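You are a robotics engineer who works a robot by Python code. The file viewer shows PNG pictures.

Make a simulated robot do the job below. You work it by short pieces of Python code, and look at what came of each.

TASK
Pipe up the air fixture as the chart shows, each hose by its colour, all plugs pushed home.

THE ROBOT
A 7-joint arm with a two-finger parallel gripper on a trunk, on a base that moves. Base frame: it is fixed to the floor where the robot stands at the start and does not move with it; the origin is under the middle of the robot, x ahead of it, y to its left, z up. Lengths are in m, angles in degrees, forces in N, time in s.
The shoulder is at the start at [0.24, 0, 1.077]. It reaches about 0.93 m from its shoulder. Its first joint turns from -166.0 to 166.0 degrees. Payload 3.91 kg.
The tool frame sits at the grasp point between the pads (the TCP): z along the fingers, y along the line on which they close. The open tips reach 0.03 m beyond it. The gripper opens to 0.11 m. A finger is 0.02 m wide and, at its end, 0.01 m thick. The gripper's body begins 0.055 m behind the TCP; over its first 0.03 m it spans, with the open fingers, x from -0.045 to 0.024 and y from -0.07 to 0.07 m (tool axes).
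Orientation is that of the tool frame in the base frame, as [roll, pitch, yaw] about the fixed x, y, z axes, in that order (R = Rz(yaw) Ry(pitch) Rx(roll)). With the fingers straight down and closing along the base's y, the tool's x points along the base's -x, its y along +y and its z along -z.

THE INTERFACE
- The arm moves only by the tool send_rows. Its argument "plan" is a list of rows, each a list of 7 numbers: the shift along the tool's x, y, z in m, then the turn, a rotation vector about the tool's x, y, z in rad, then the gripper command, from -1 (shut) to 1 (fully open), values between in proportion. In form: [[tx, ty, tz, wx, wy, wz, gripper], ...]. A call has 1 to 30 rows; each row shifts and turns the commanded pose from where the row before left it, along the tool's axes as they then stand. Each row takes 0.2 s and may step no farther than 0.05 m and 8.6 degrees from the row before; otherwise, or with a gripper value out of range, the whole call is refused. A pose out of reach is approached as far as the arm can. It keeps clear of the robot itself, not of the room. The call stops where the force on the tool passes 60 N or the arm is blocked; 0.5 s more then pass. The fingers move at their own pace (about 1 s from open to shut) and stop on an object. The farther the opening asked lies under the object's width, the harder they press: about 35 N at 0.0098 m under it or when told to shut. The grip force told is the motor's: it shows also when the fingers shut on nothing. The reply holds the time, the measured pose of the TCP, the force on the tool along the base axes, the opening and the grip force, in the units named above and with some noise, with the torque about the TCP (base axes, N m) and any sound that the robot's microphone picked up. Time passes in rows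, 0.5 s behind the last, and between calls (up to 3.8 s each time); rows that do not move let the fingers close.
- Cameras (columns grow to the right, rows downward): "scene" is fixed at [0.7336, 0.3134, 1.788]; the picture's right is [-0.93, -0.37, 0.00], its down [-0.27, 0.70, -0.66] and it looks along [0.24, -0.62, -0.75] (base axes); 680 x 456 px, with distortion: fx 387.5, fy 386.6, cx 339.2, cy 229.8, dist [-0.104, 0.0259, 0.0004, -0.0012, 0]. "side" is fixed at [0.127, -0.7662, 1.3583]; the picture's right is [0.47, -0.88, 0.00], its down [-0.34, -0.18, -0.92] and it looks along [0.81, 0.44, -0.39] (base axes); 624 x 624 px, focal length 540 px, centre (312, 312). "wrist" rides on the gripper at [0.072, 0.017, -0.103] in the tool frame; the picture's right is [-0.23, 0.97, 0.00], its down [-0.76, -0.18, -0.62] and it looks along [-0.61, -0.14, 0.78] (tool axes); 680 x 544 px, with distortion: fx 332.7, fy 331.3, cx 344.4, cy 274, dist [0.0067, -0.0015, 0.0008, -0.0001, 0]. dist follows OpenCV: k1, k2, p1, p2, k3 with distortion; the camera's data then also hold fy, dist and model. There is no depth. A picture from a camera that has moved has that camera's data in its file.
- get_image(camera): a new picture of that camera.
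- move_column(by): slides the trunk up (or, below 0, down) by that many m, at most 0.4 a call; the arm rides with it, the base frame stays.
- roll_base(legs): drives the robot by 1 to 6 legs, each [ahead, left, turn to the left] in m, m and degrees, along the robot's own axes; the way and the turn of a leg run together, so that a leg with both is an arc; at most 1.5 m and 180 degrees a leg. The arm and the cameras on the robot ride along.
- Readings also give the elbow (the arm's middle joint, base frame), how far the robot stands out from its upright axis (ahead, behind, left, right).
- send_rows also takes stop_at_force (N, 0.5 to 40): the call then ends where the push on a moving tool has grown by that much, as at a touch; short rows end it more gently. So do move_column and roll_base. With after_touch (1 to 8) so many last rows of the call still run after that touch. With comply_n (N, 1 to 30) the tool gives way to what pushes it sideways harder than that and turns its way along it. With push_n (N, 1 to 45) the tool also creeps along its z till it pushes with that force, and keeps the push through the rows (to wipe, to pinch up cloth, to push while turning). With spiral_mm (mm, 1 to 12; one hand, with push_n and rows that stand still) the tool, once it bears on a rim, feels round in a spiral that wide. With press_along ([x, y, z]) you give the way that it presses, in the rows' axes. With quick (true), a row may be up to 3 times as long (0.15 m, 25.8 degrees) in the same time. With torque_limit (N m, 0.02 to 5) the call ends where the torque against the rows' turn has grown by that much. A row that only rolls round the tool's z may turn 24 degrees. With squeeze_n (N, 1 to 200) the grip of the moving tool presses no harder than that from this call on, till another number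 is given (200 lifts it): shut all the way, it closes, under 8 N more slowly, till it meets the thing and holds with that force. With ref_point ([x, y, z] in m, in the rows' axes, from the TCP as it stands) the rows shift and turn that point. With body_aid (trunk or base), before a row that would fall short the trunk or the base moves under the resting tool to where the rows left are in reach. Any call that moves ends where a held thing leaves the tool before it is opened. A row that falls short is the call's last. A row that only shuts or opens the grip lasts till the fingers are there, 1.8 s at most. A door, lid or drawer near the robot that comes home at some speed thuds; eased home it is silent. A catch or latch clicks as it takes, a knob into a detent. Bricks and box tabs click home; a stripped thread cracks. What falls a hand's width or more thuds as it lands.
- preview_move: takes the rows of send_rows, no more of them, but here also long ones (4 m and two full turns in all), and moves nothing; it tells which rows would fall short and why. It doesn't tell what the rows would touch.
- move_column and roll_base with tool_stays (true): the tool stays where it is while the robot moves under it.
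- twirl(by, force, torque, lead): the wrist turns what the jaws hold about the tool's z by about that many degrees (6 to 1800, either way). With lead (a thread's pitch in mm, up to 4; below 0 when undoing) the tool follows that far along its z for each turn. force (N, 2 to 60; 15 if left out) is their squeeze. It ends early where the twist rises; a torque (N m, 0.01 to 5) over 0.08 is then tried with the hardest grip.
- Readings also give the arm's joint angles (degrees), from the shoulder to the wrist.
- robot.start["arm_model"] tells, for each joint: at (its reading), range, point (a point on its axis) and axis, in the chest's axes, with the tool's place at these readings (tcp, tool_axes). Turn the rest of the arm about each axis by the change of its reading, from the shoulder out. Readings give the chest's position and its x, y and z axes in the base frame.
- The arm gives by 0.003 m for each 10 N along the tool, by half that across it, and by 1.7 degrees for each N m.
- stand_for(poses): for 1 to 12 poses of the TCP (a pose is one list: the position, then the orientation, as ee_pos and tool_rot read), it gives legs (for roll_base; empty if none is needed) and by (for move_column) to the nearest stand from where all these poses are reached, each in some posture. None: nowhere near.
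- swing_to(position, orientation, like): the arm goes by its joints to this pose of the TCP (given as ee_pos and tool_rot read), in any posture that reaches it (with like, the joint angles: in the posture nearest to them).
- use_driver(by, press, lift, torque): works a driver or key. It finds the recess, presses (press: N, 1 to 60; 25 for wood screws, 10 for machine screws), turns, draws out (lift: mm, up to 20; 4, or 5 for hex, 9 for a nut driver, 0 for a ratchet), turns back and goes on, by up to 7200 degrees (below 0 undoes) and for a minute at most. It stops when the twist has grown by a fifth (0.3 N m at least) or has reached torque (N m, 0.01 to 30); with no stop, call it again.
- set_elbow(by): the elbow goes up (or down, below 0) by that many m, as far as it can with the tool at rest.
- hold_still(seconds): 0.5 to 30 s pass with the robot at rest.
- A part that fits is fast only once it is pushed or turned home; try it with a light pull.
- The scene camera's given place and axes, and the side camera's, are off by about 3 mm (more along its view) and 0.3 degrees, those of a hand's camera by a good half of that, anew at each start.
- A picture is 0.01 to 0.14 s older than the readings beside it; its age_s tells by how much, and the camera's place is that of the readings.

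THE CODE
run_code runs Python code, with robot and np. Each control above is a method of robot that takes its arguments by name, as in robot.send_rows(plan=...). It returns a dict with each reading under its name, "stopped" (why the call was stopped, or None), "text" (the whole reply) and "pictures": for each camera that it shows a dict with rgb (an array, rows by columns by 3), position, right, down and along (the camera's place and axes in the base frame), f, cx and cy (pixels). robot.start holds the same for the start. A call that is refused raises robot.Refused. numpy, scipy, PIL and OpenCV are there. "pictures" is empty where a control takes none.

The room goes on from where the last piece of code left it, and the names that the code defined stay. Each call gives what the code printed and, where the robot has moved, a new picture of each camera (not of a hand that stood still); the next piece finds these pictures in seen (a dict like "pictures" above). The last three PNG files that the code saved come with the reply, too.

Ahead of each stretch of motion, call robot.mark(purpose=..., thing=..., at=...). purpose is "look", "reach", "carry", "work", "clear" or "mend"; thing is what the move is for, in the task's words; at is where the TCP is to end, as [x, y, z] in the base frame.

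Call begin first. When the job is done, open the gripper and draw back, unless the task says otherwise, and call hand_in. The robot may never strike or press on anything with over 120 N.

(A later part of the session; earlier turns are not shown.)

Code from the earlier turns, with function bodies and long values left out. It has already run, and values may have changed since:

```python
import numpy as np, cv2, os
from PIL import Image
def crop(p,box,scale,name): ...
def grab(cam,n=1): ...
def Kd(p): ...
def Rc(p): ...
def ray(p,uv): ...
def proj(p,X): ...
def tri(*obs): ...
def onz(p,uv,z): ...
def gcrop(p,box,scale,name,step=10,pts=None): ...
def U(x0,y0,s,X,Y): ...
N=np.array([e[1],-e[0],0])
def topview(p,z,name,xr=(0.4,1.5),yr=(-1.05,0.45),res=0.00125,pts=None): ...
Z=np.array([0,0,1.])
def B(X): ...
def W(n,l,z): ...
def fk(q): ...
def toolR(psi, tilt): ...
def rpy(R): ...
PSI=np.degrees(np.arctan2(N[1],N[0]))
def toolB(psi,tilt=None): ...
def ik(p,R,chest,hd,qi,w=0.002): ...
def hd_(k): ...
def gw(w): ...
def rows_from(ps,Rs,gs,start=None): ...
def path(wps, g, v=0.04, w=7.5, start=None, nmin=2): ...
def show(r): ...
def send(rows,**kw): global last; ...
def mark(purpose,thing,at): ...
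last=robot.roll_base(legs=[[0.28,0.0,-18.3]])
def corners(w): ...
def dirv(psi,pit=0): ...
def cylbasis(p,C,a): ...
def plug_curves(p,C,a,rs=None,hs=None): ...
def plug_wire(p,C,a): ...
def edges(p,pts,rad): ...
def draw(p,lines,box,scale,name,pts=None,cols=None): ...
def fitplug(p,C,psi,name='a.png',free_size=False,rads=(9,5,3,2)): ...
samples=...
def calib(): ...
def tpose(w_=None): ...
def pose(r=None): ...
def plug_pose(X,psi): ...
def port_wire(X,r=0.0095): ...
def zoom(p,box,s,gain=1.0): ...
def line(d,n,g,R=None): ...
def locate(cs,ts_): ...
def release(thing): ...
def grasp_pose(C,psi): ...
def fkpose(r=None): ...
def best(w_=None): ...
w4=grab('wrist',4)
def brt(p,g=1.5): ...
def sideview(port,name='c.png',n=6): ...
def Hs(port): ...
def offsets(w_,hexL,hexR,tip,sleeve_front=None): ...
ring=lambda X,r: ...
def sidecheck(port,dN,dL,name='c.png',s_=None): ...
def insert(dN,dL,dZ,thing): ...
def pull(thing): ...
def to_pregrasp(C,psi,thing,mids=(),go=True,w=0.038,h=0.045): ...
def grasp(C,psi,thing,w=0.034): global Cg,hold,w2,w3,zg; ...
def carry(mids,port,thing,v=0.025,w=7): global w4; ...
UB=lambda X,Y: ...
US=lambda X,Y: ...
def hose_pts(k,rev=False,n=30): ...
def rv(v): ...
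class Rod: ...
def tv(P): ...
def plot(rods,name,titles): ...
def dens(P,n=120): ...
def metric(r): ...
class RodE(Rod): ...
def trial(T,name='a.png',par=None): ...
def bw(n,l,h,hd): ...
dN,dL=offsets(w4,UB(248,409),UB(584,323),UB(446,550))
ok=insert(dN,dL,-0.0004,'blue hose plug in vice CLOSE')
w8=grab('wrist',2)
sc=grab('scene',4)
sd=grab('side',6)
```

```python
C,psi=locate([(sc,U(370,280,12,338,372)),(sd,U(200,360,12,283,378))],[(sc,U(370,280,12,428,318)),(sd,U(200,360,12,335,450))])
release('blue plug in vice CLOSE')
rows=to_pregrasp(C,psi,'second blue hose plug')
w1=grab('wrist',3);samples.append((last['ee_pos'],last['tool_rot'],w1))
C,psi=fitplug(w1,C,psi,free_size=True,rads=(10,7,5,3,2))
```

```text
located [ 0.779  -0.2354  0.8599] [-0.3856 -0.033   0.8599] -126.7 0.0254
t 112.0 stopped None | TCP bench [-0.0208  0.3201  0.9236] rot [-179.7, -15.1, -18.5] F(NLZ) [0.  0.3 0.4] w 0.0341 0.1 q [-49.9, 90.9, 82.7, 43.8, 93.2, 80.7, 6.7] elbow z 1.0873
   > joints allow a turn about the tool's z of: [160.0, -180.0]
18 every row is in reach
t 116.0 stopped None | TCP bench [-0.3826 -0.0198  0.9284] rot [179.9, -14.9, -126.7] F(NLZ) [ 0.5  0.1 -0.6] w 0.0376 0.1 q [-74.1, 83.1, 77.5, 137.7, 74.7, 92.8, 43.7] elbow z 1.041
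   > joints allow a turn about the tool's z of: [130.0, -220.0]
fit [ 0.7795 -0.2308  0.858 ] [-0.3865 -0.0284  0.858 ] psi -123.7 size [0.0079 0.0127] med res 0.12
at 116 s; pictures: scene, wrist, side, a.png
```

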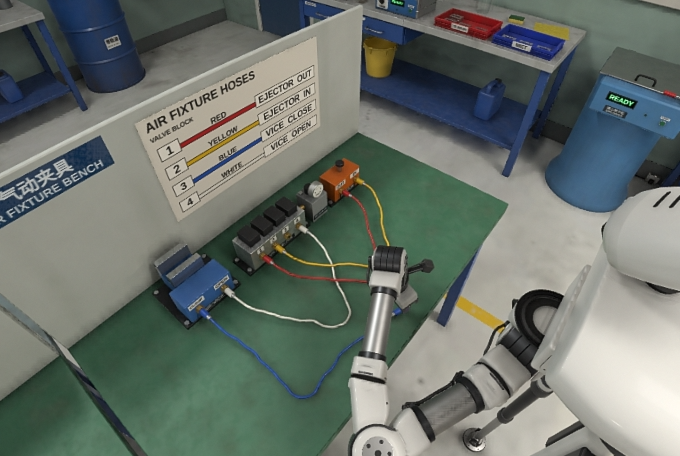

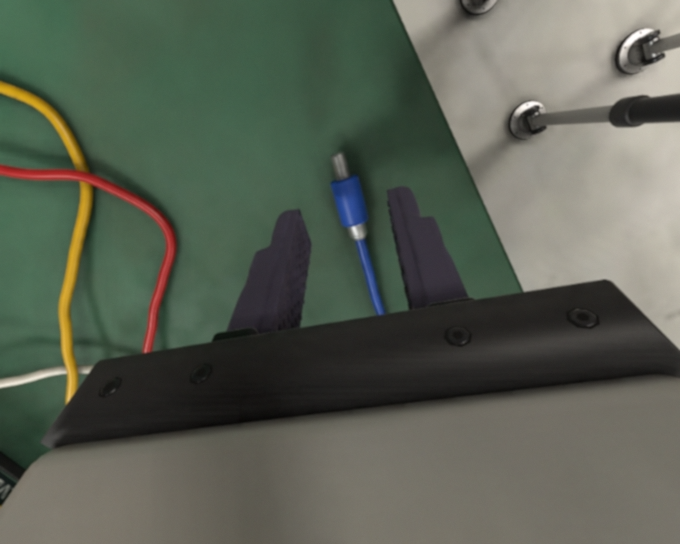

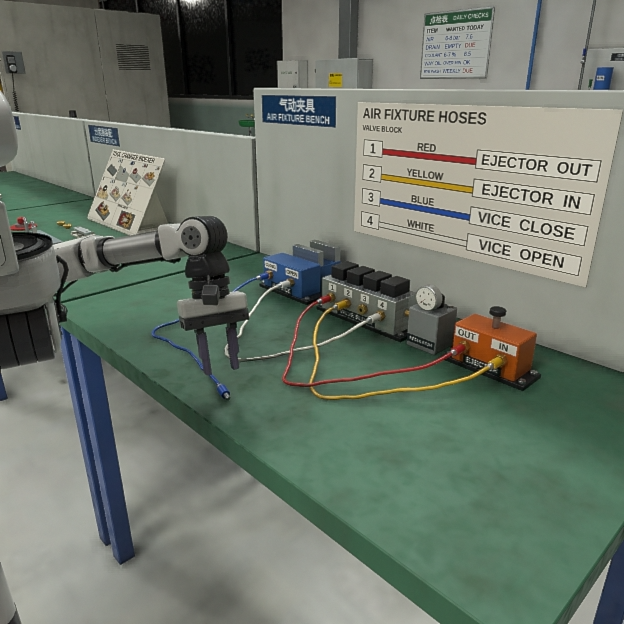

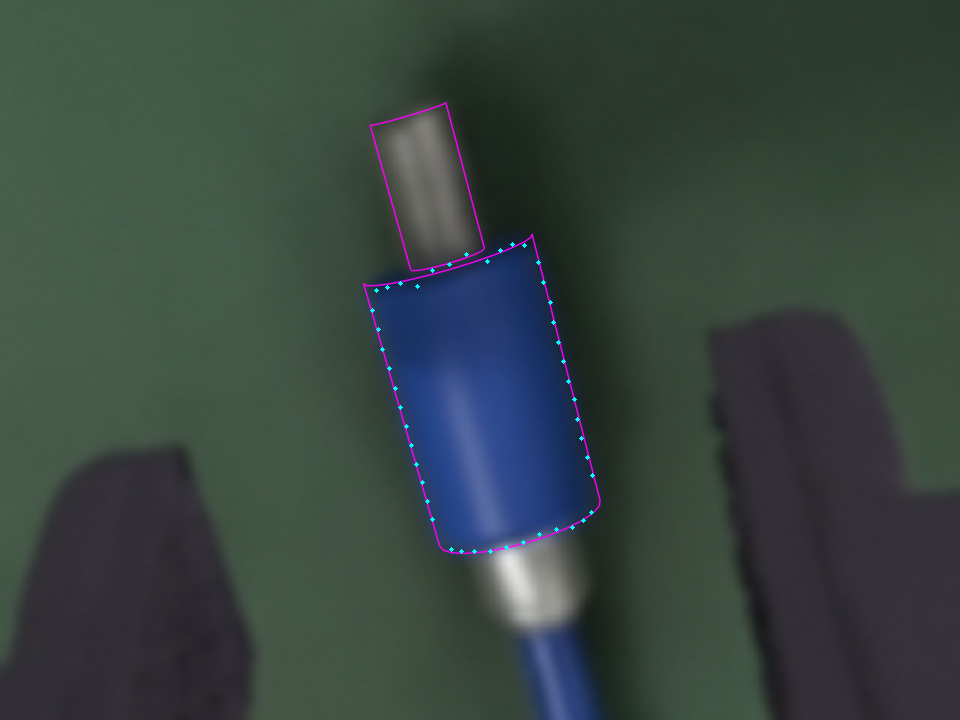

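```python
ok=grasp(C,psi,'second blue hose plug')
if ok: carry([(Cg+Z*0.035+0.005*N,psi+4),(W(-0.26,-0.04,0.965),-78),(W(-0.11,-0.014,0.94),PSI-16),(W(-0.058,-0.0085,0.906),PSI-2)],'3','blue hose plug to valve block port 3',v=0.028)
```

```text
t 117.2 stopped None | TCP bench [-0.3822 -0.0209  0.8816] rot [-179.9, -15.1, -124.2] F(NLZ) [-1.  -0.3 -0.2] w 0.0346 0.0 q [-76.0, 80.0, 85.2, 138.8, 82.7, 89.5, 42.9] elbow z 1.0133
   > joints allow a turn about the tool's z of: [130.0, -220.0]
fit [ 0.7807 -0.2323  0.858 ] [-0.3849 -0.0294  0.858 ] psi -123.7 size [0.008  0.0128] med res 0.23
plug in tool [0.0014 0.0018 0.0251] z 0.8821
t 118.2 stopped None | TCP bench [-0.3826 -0.0199  0.8816] rot [-179.9, -15.1, -124.2] F(NLZ) [ 0.5 -0.2 -0.1] w 0.0144 34.9 q [-76.2, 80.0, 85.2, 138.8, 82.6, 89.6, 43.0] elbow z 1.0186
   > joints allow a turn about the tool's z of: [130.0, -220.0]
zg 0.8818 hold [0.0014 0.0012 0.025 ]
18 every row is in reach
t 122.2 stopped None | TCP bench [-0.0445 -0.0041  0.9225] rot [-179.8, -15.2, -18.5] F(NLZ) [0.1 0.7 0.1] w 0.0144 35.4 q [-41.5, 93.7, 88.8, 82.7, 96.6, 80.4, -41.7] elbow z 1.1091
   > joints allow a turn about the tool's z of: [210.0, -130.0]
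off target [-0.0004  0.0012  0.0017] plug z 0.8994
at 122 s; pictures: scene, wrist, side, a.png, b.png
```

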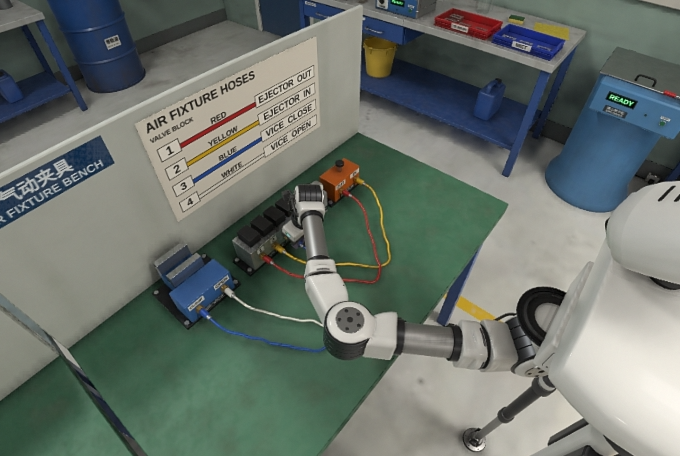

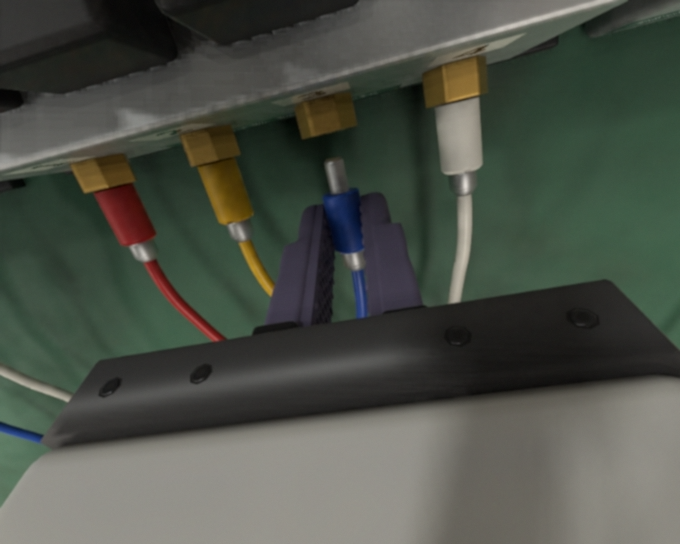

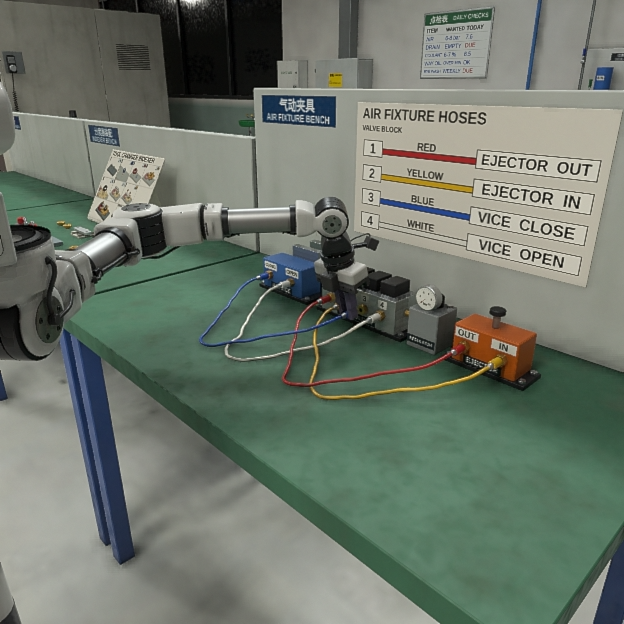

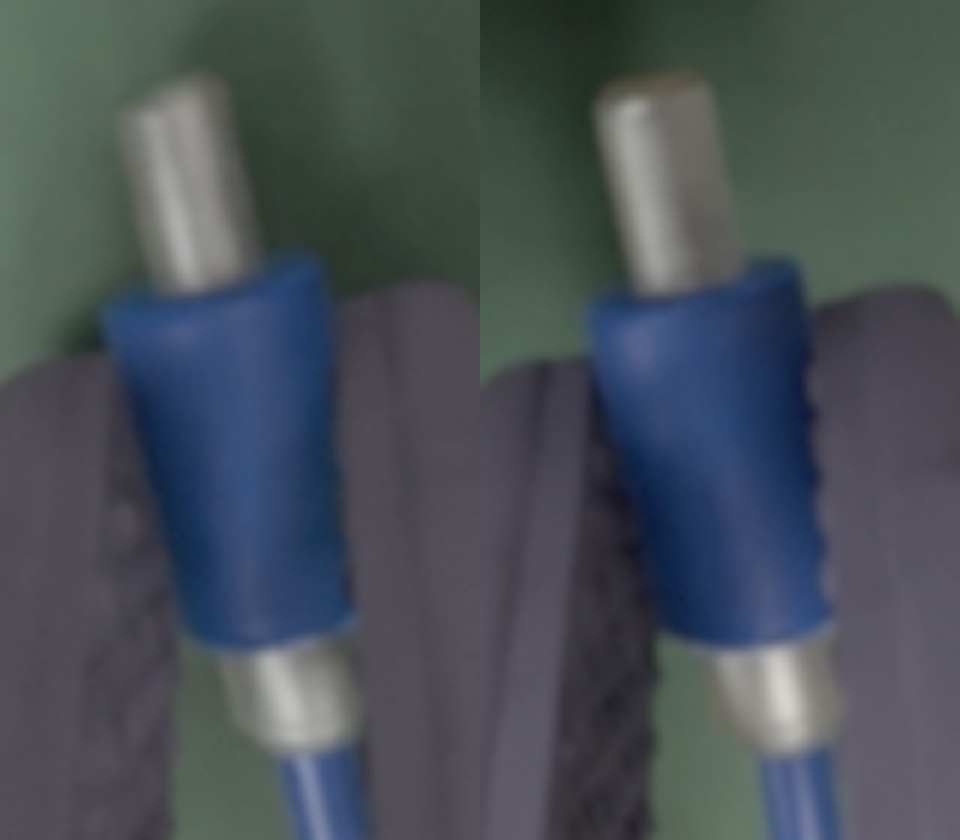

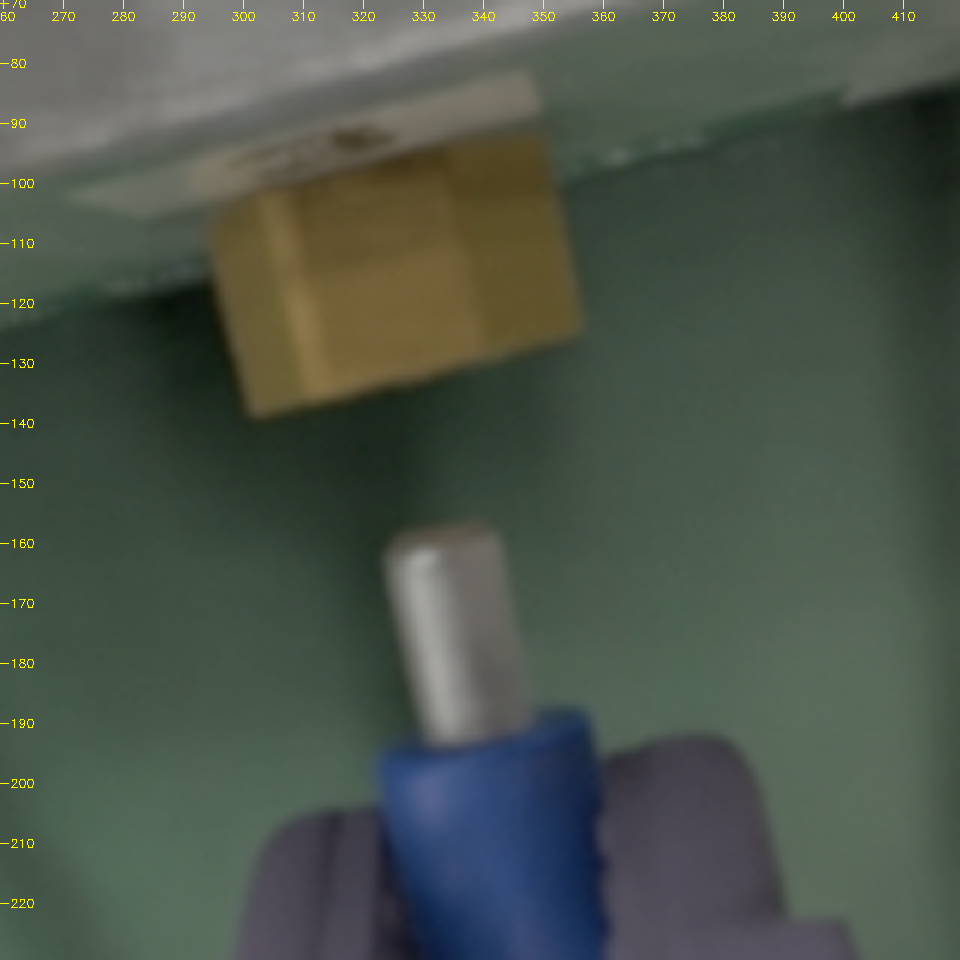

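```python
dN,dL=offsets(w4,UB(250,421),UB(586,333),UB(443,540))
sidecheck('3',dN,dL)
```

```text
port [-0.0002 -0.009   0.9009] tip [-0.0104 -0.0084  0.9009] dN,dL [ 0.0102 -0.0006] hex width 0.0229
px per mm of z 5.503207438462368
at 122 s; pictures: c.png
```

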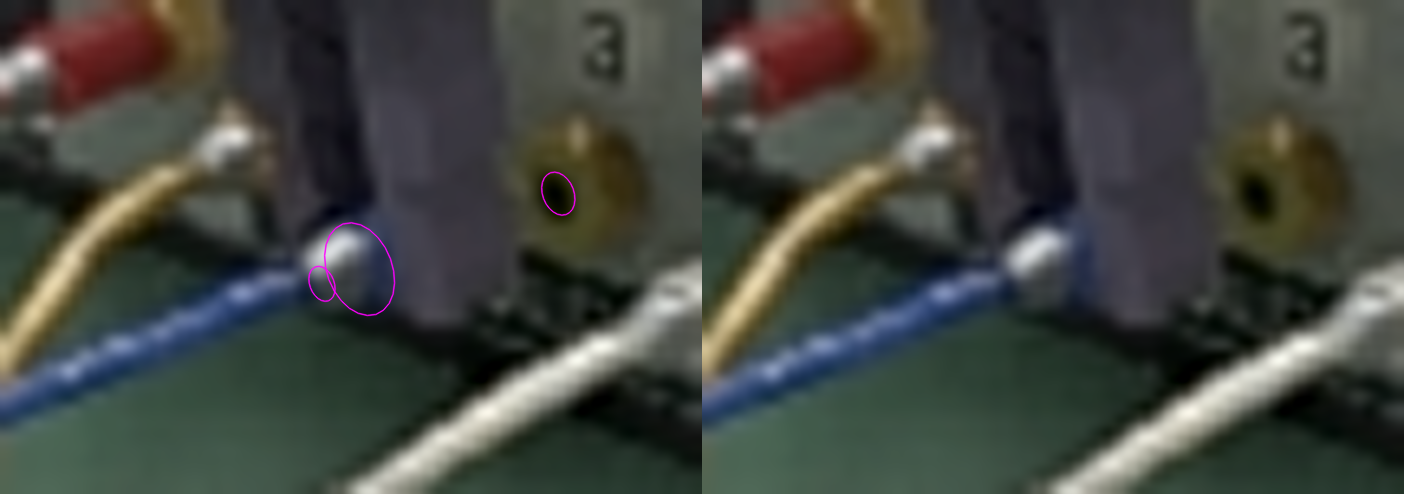

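```python
ok=insert(dN,dL,-0.0017,'blue hose plug in valve block port 3');print(ok)
w8=grab('wrist',2)
Image.fromarray(zoom(w8,(80,90,520,300),3,1.5)).save('a.png')
```

```text
t 123.9 stopped None | TCP bench [-0.0297 -0.0077  0.9221] rot [-179.7, -14.9, -18.5] F(NLZ) [-5.3  1.  -0.2] w 0.0144 34.9 q [-39.2, 93.5, 89.0, 78.4, 96.4, 80.3, -39.6] elbow z 1.1065
   > joints allow a turn about the tool's z of: [210.0, -130.0]
in by 0.0042 [ 0.0145 -0.0017 -0.0013]
t 125.2 stopped None | TCP bench [-0.0199 -0.0065  0.9226] rot [179.9, -14.3, -18.5] F(NLZ) [-19.1   1.8   0.7] w 0.0144 34.9 q [-37.4, 93.3, 89.0, 74.5, 95.6, 80.5, -37.4] elbow z 1.1072
   > joints allow a turn about the tool's z of: [210.0, -130.0]
   > heard: snap
in by 0.0146 [-0.0199 -0.0068  0.9227]
t 126.1 stopped None | TCP bench [-0.0208 -0.0057  0.9217] rot [179.7, -15.7, -18.5] F(NLZ) [ 7.2 -0.2 -0.5] w 0.0144 35.2 q [-38.6, 93.4, 89.0, 76.8, 96.6, 79.4, -38.7] elbow z 1.1078
   > mean force: [6.71, -2.53, -0.34]
   > joints allow a turn about the tool's z of: [210.0, -130.0]
seated at [-0.0203 -0.0069  0.9215]
True
at 126 s; pictures: scene, wrist, side, a.png
```

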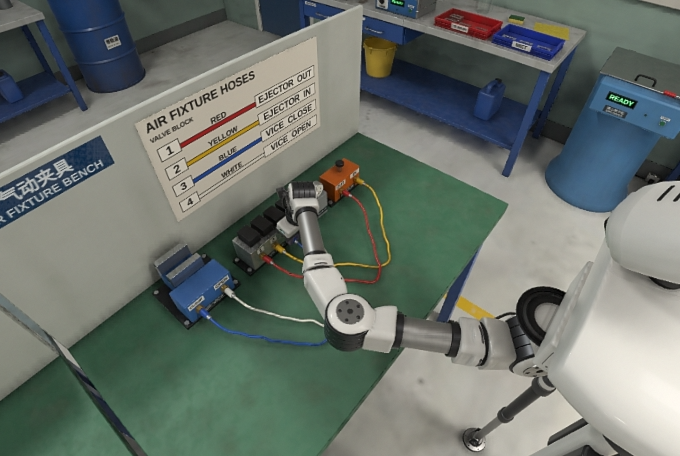

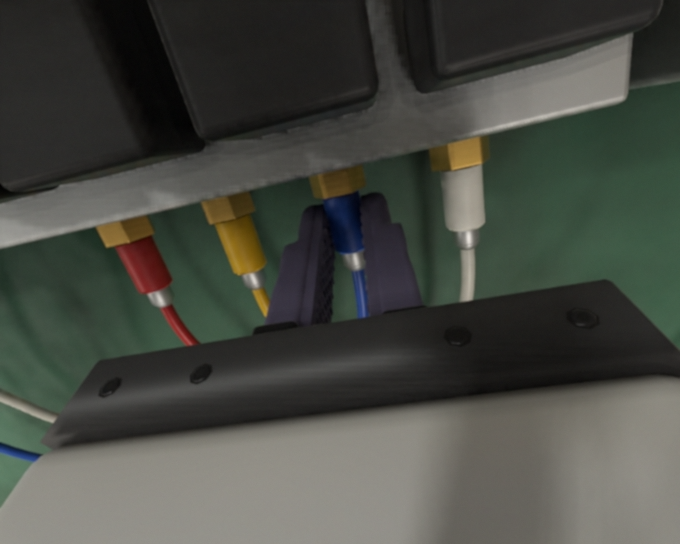

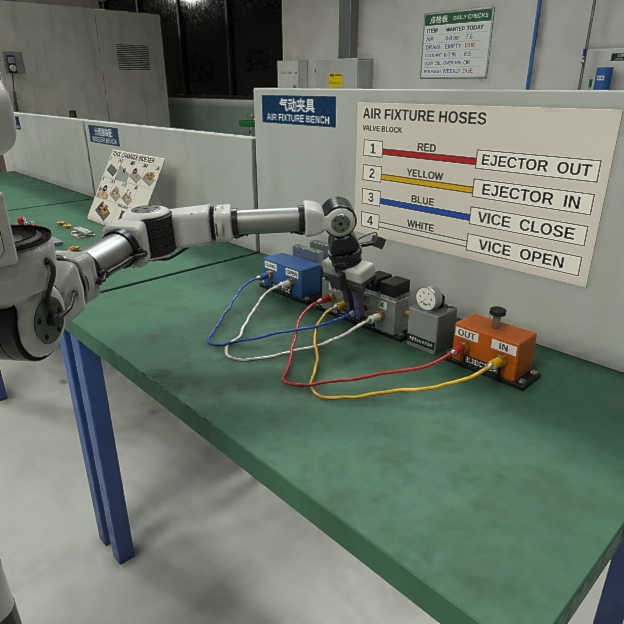

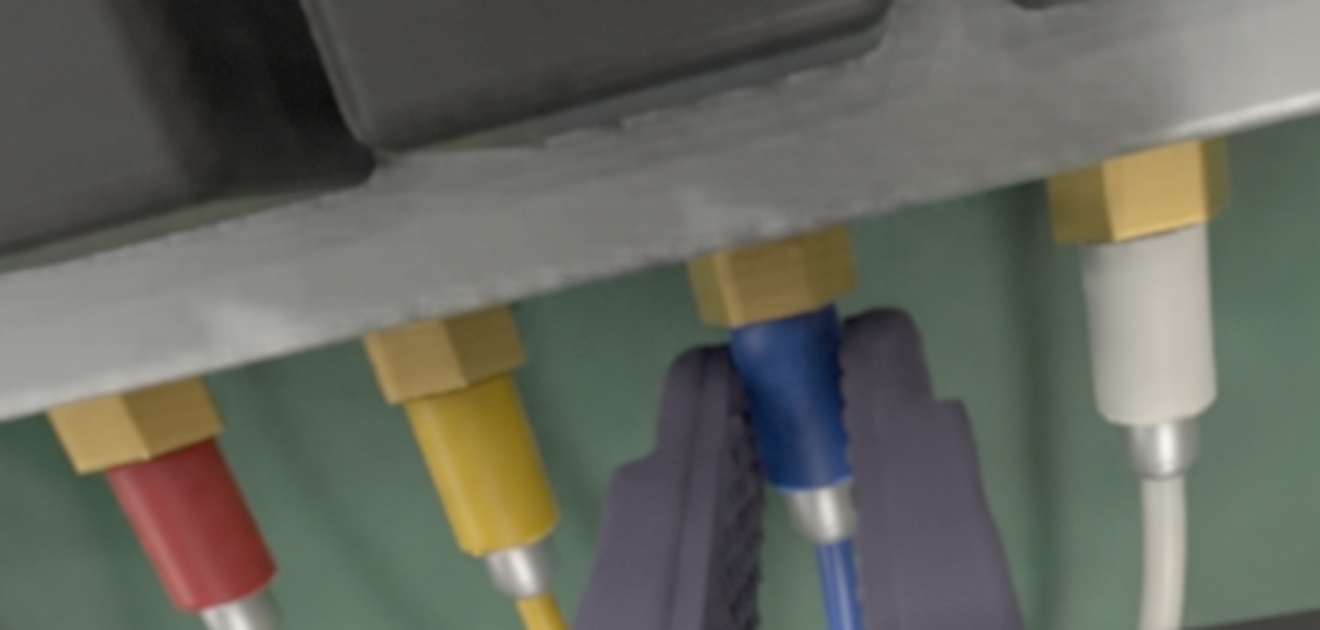

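```python
release('blue plug in port 3')
p,R=pose();end=W(-0.2,-0.007,1.09)
mark('clear','piped air fixture',end)
send(path([(p-R[:,2]*0.045-0.005*N,R),(end,R)],lambda u:[gw(0.034) if x<0.3 else 1.0 for x in u],v=0.04))
sd=grab('side',6);sc=grab('scene',4)
gcrop(sd,(195,240,545,410),4,'a.png',0);gcrop(sc,(170,150,410,360),5,'b.png',0)
Image.fromarray(np.hstack([zoom(sd,(250,255,320,305),8,1.2),zoom(sd,(440,325,520,375),8,1.2)])).save('c.png')
```

```text
t 127.0 stopped None | TCP bench [-0.0206 -0.0055  0.9218] rot [179.9, -15.0, -18.5] F(NLZ) [-0.7  0.4  0.3] w 0.0346 0.1 q [-38.1, 93.4, 89.0, 75.8, 96.1, 79.9, -38.1] elbow z 1.1044
   > joints allow a turn about the tool's z of: [210.0, -130.0]
t 129.1 stopped None | TCP bench [-0.2004 -0.0073  1.0897] rot [-179.8, -15.1, -18.6] F(NLZ) [0.3 0.6 0.1] w 0.11 0.2 q [-58.2, 107.5, 69.9, 108.5, 79.0, 93.7, -53.8] elbow z 1.1979
   > joints allow a turn about the tool's z of: [220.0, -120.0]
at 129 s; pictures: scene, wrist, side, a.png, b.png, c.png
```

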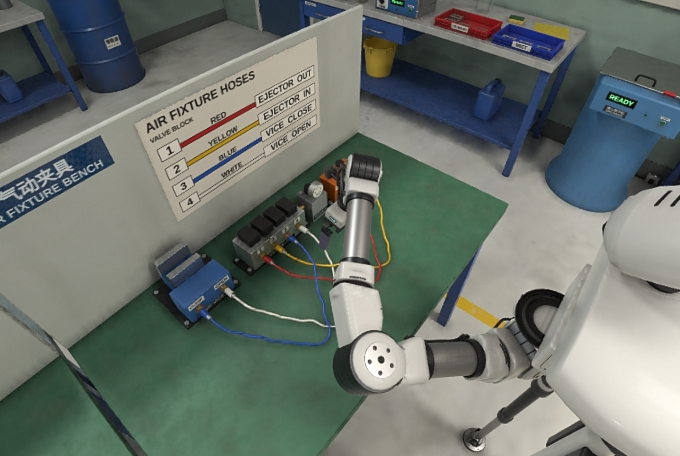

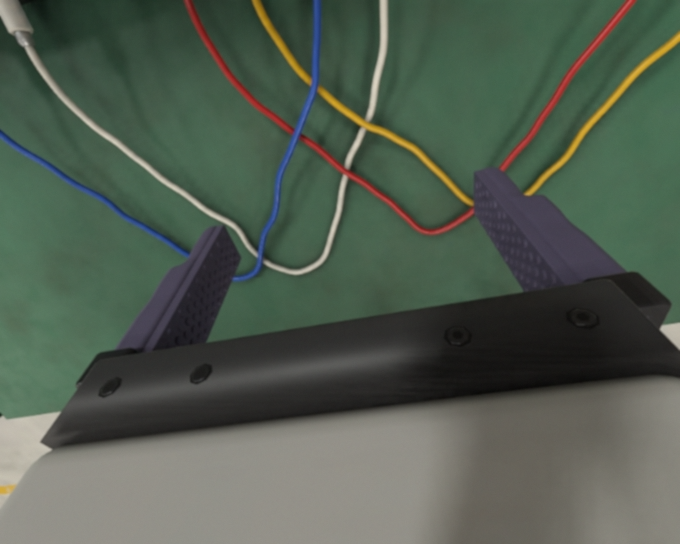

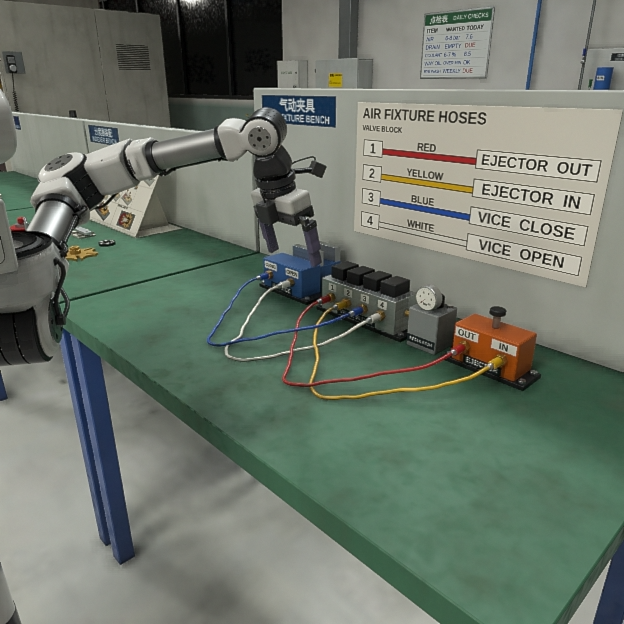

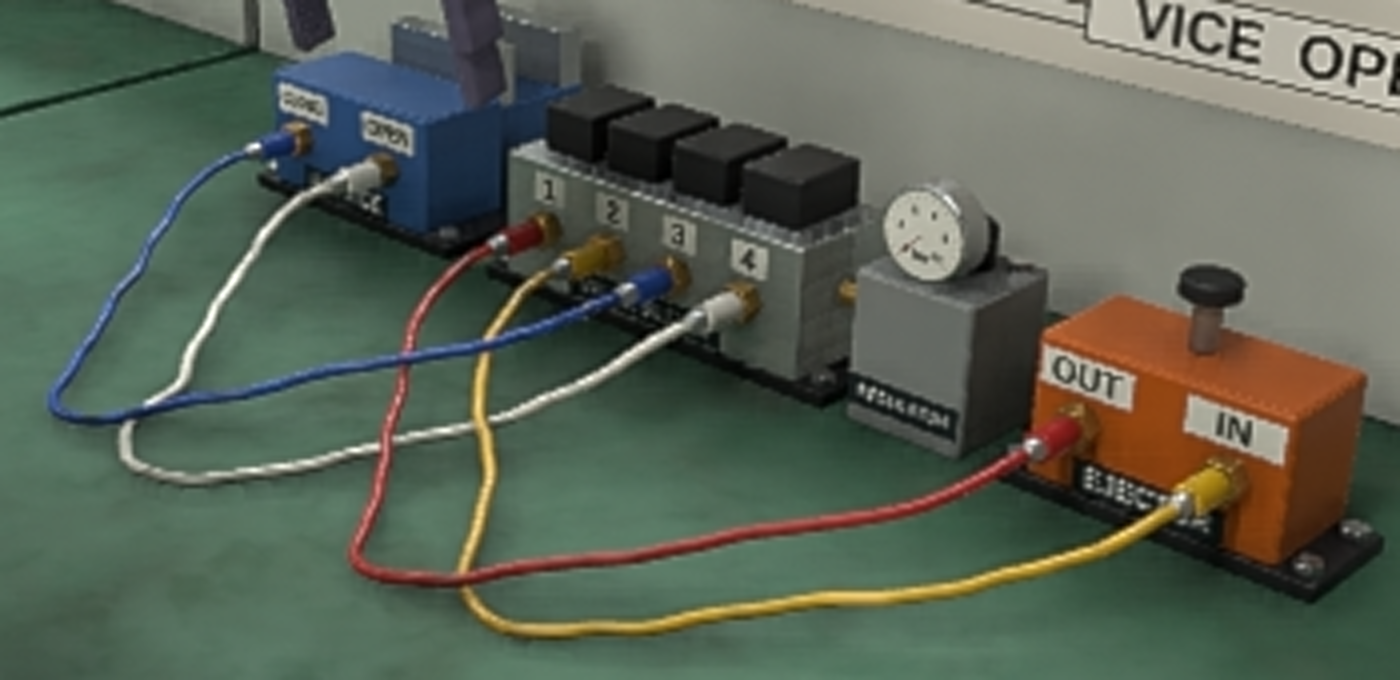

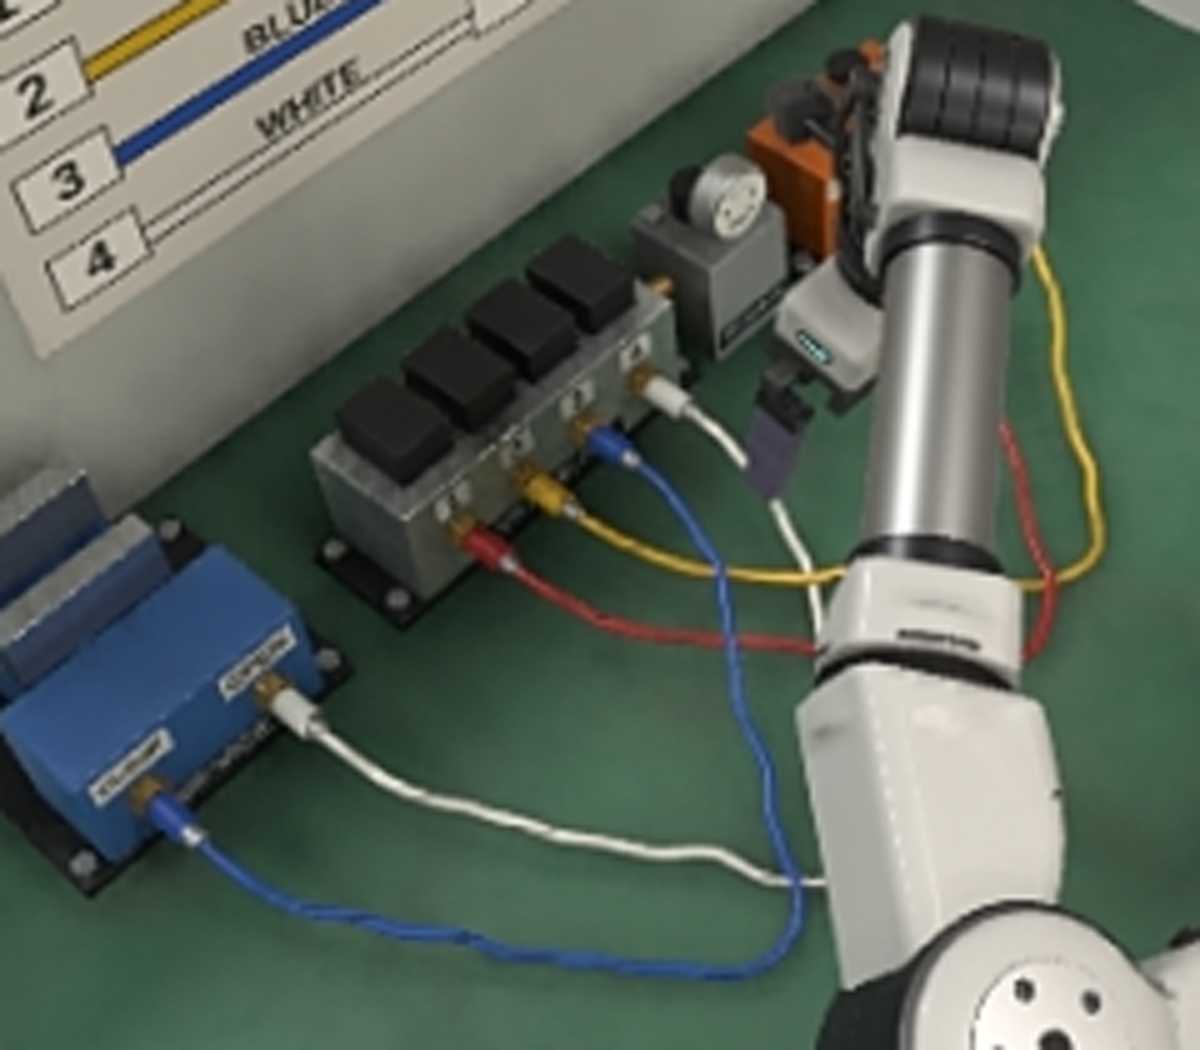

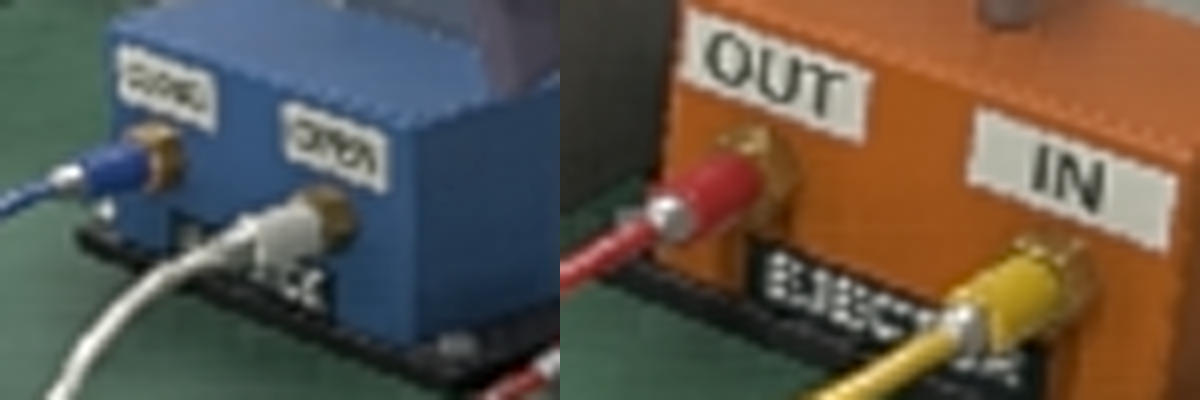

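Request:
hand_in()

```text
Handed in.
```

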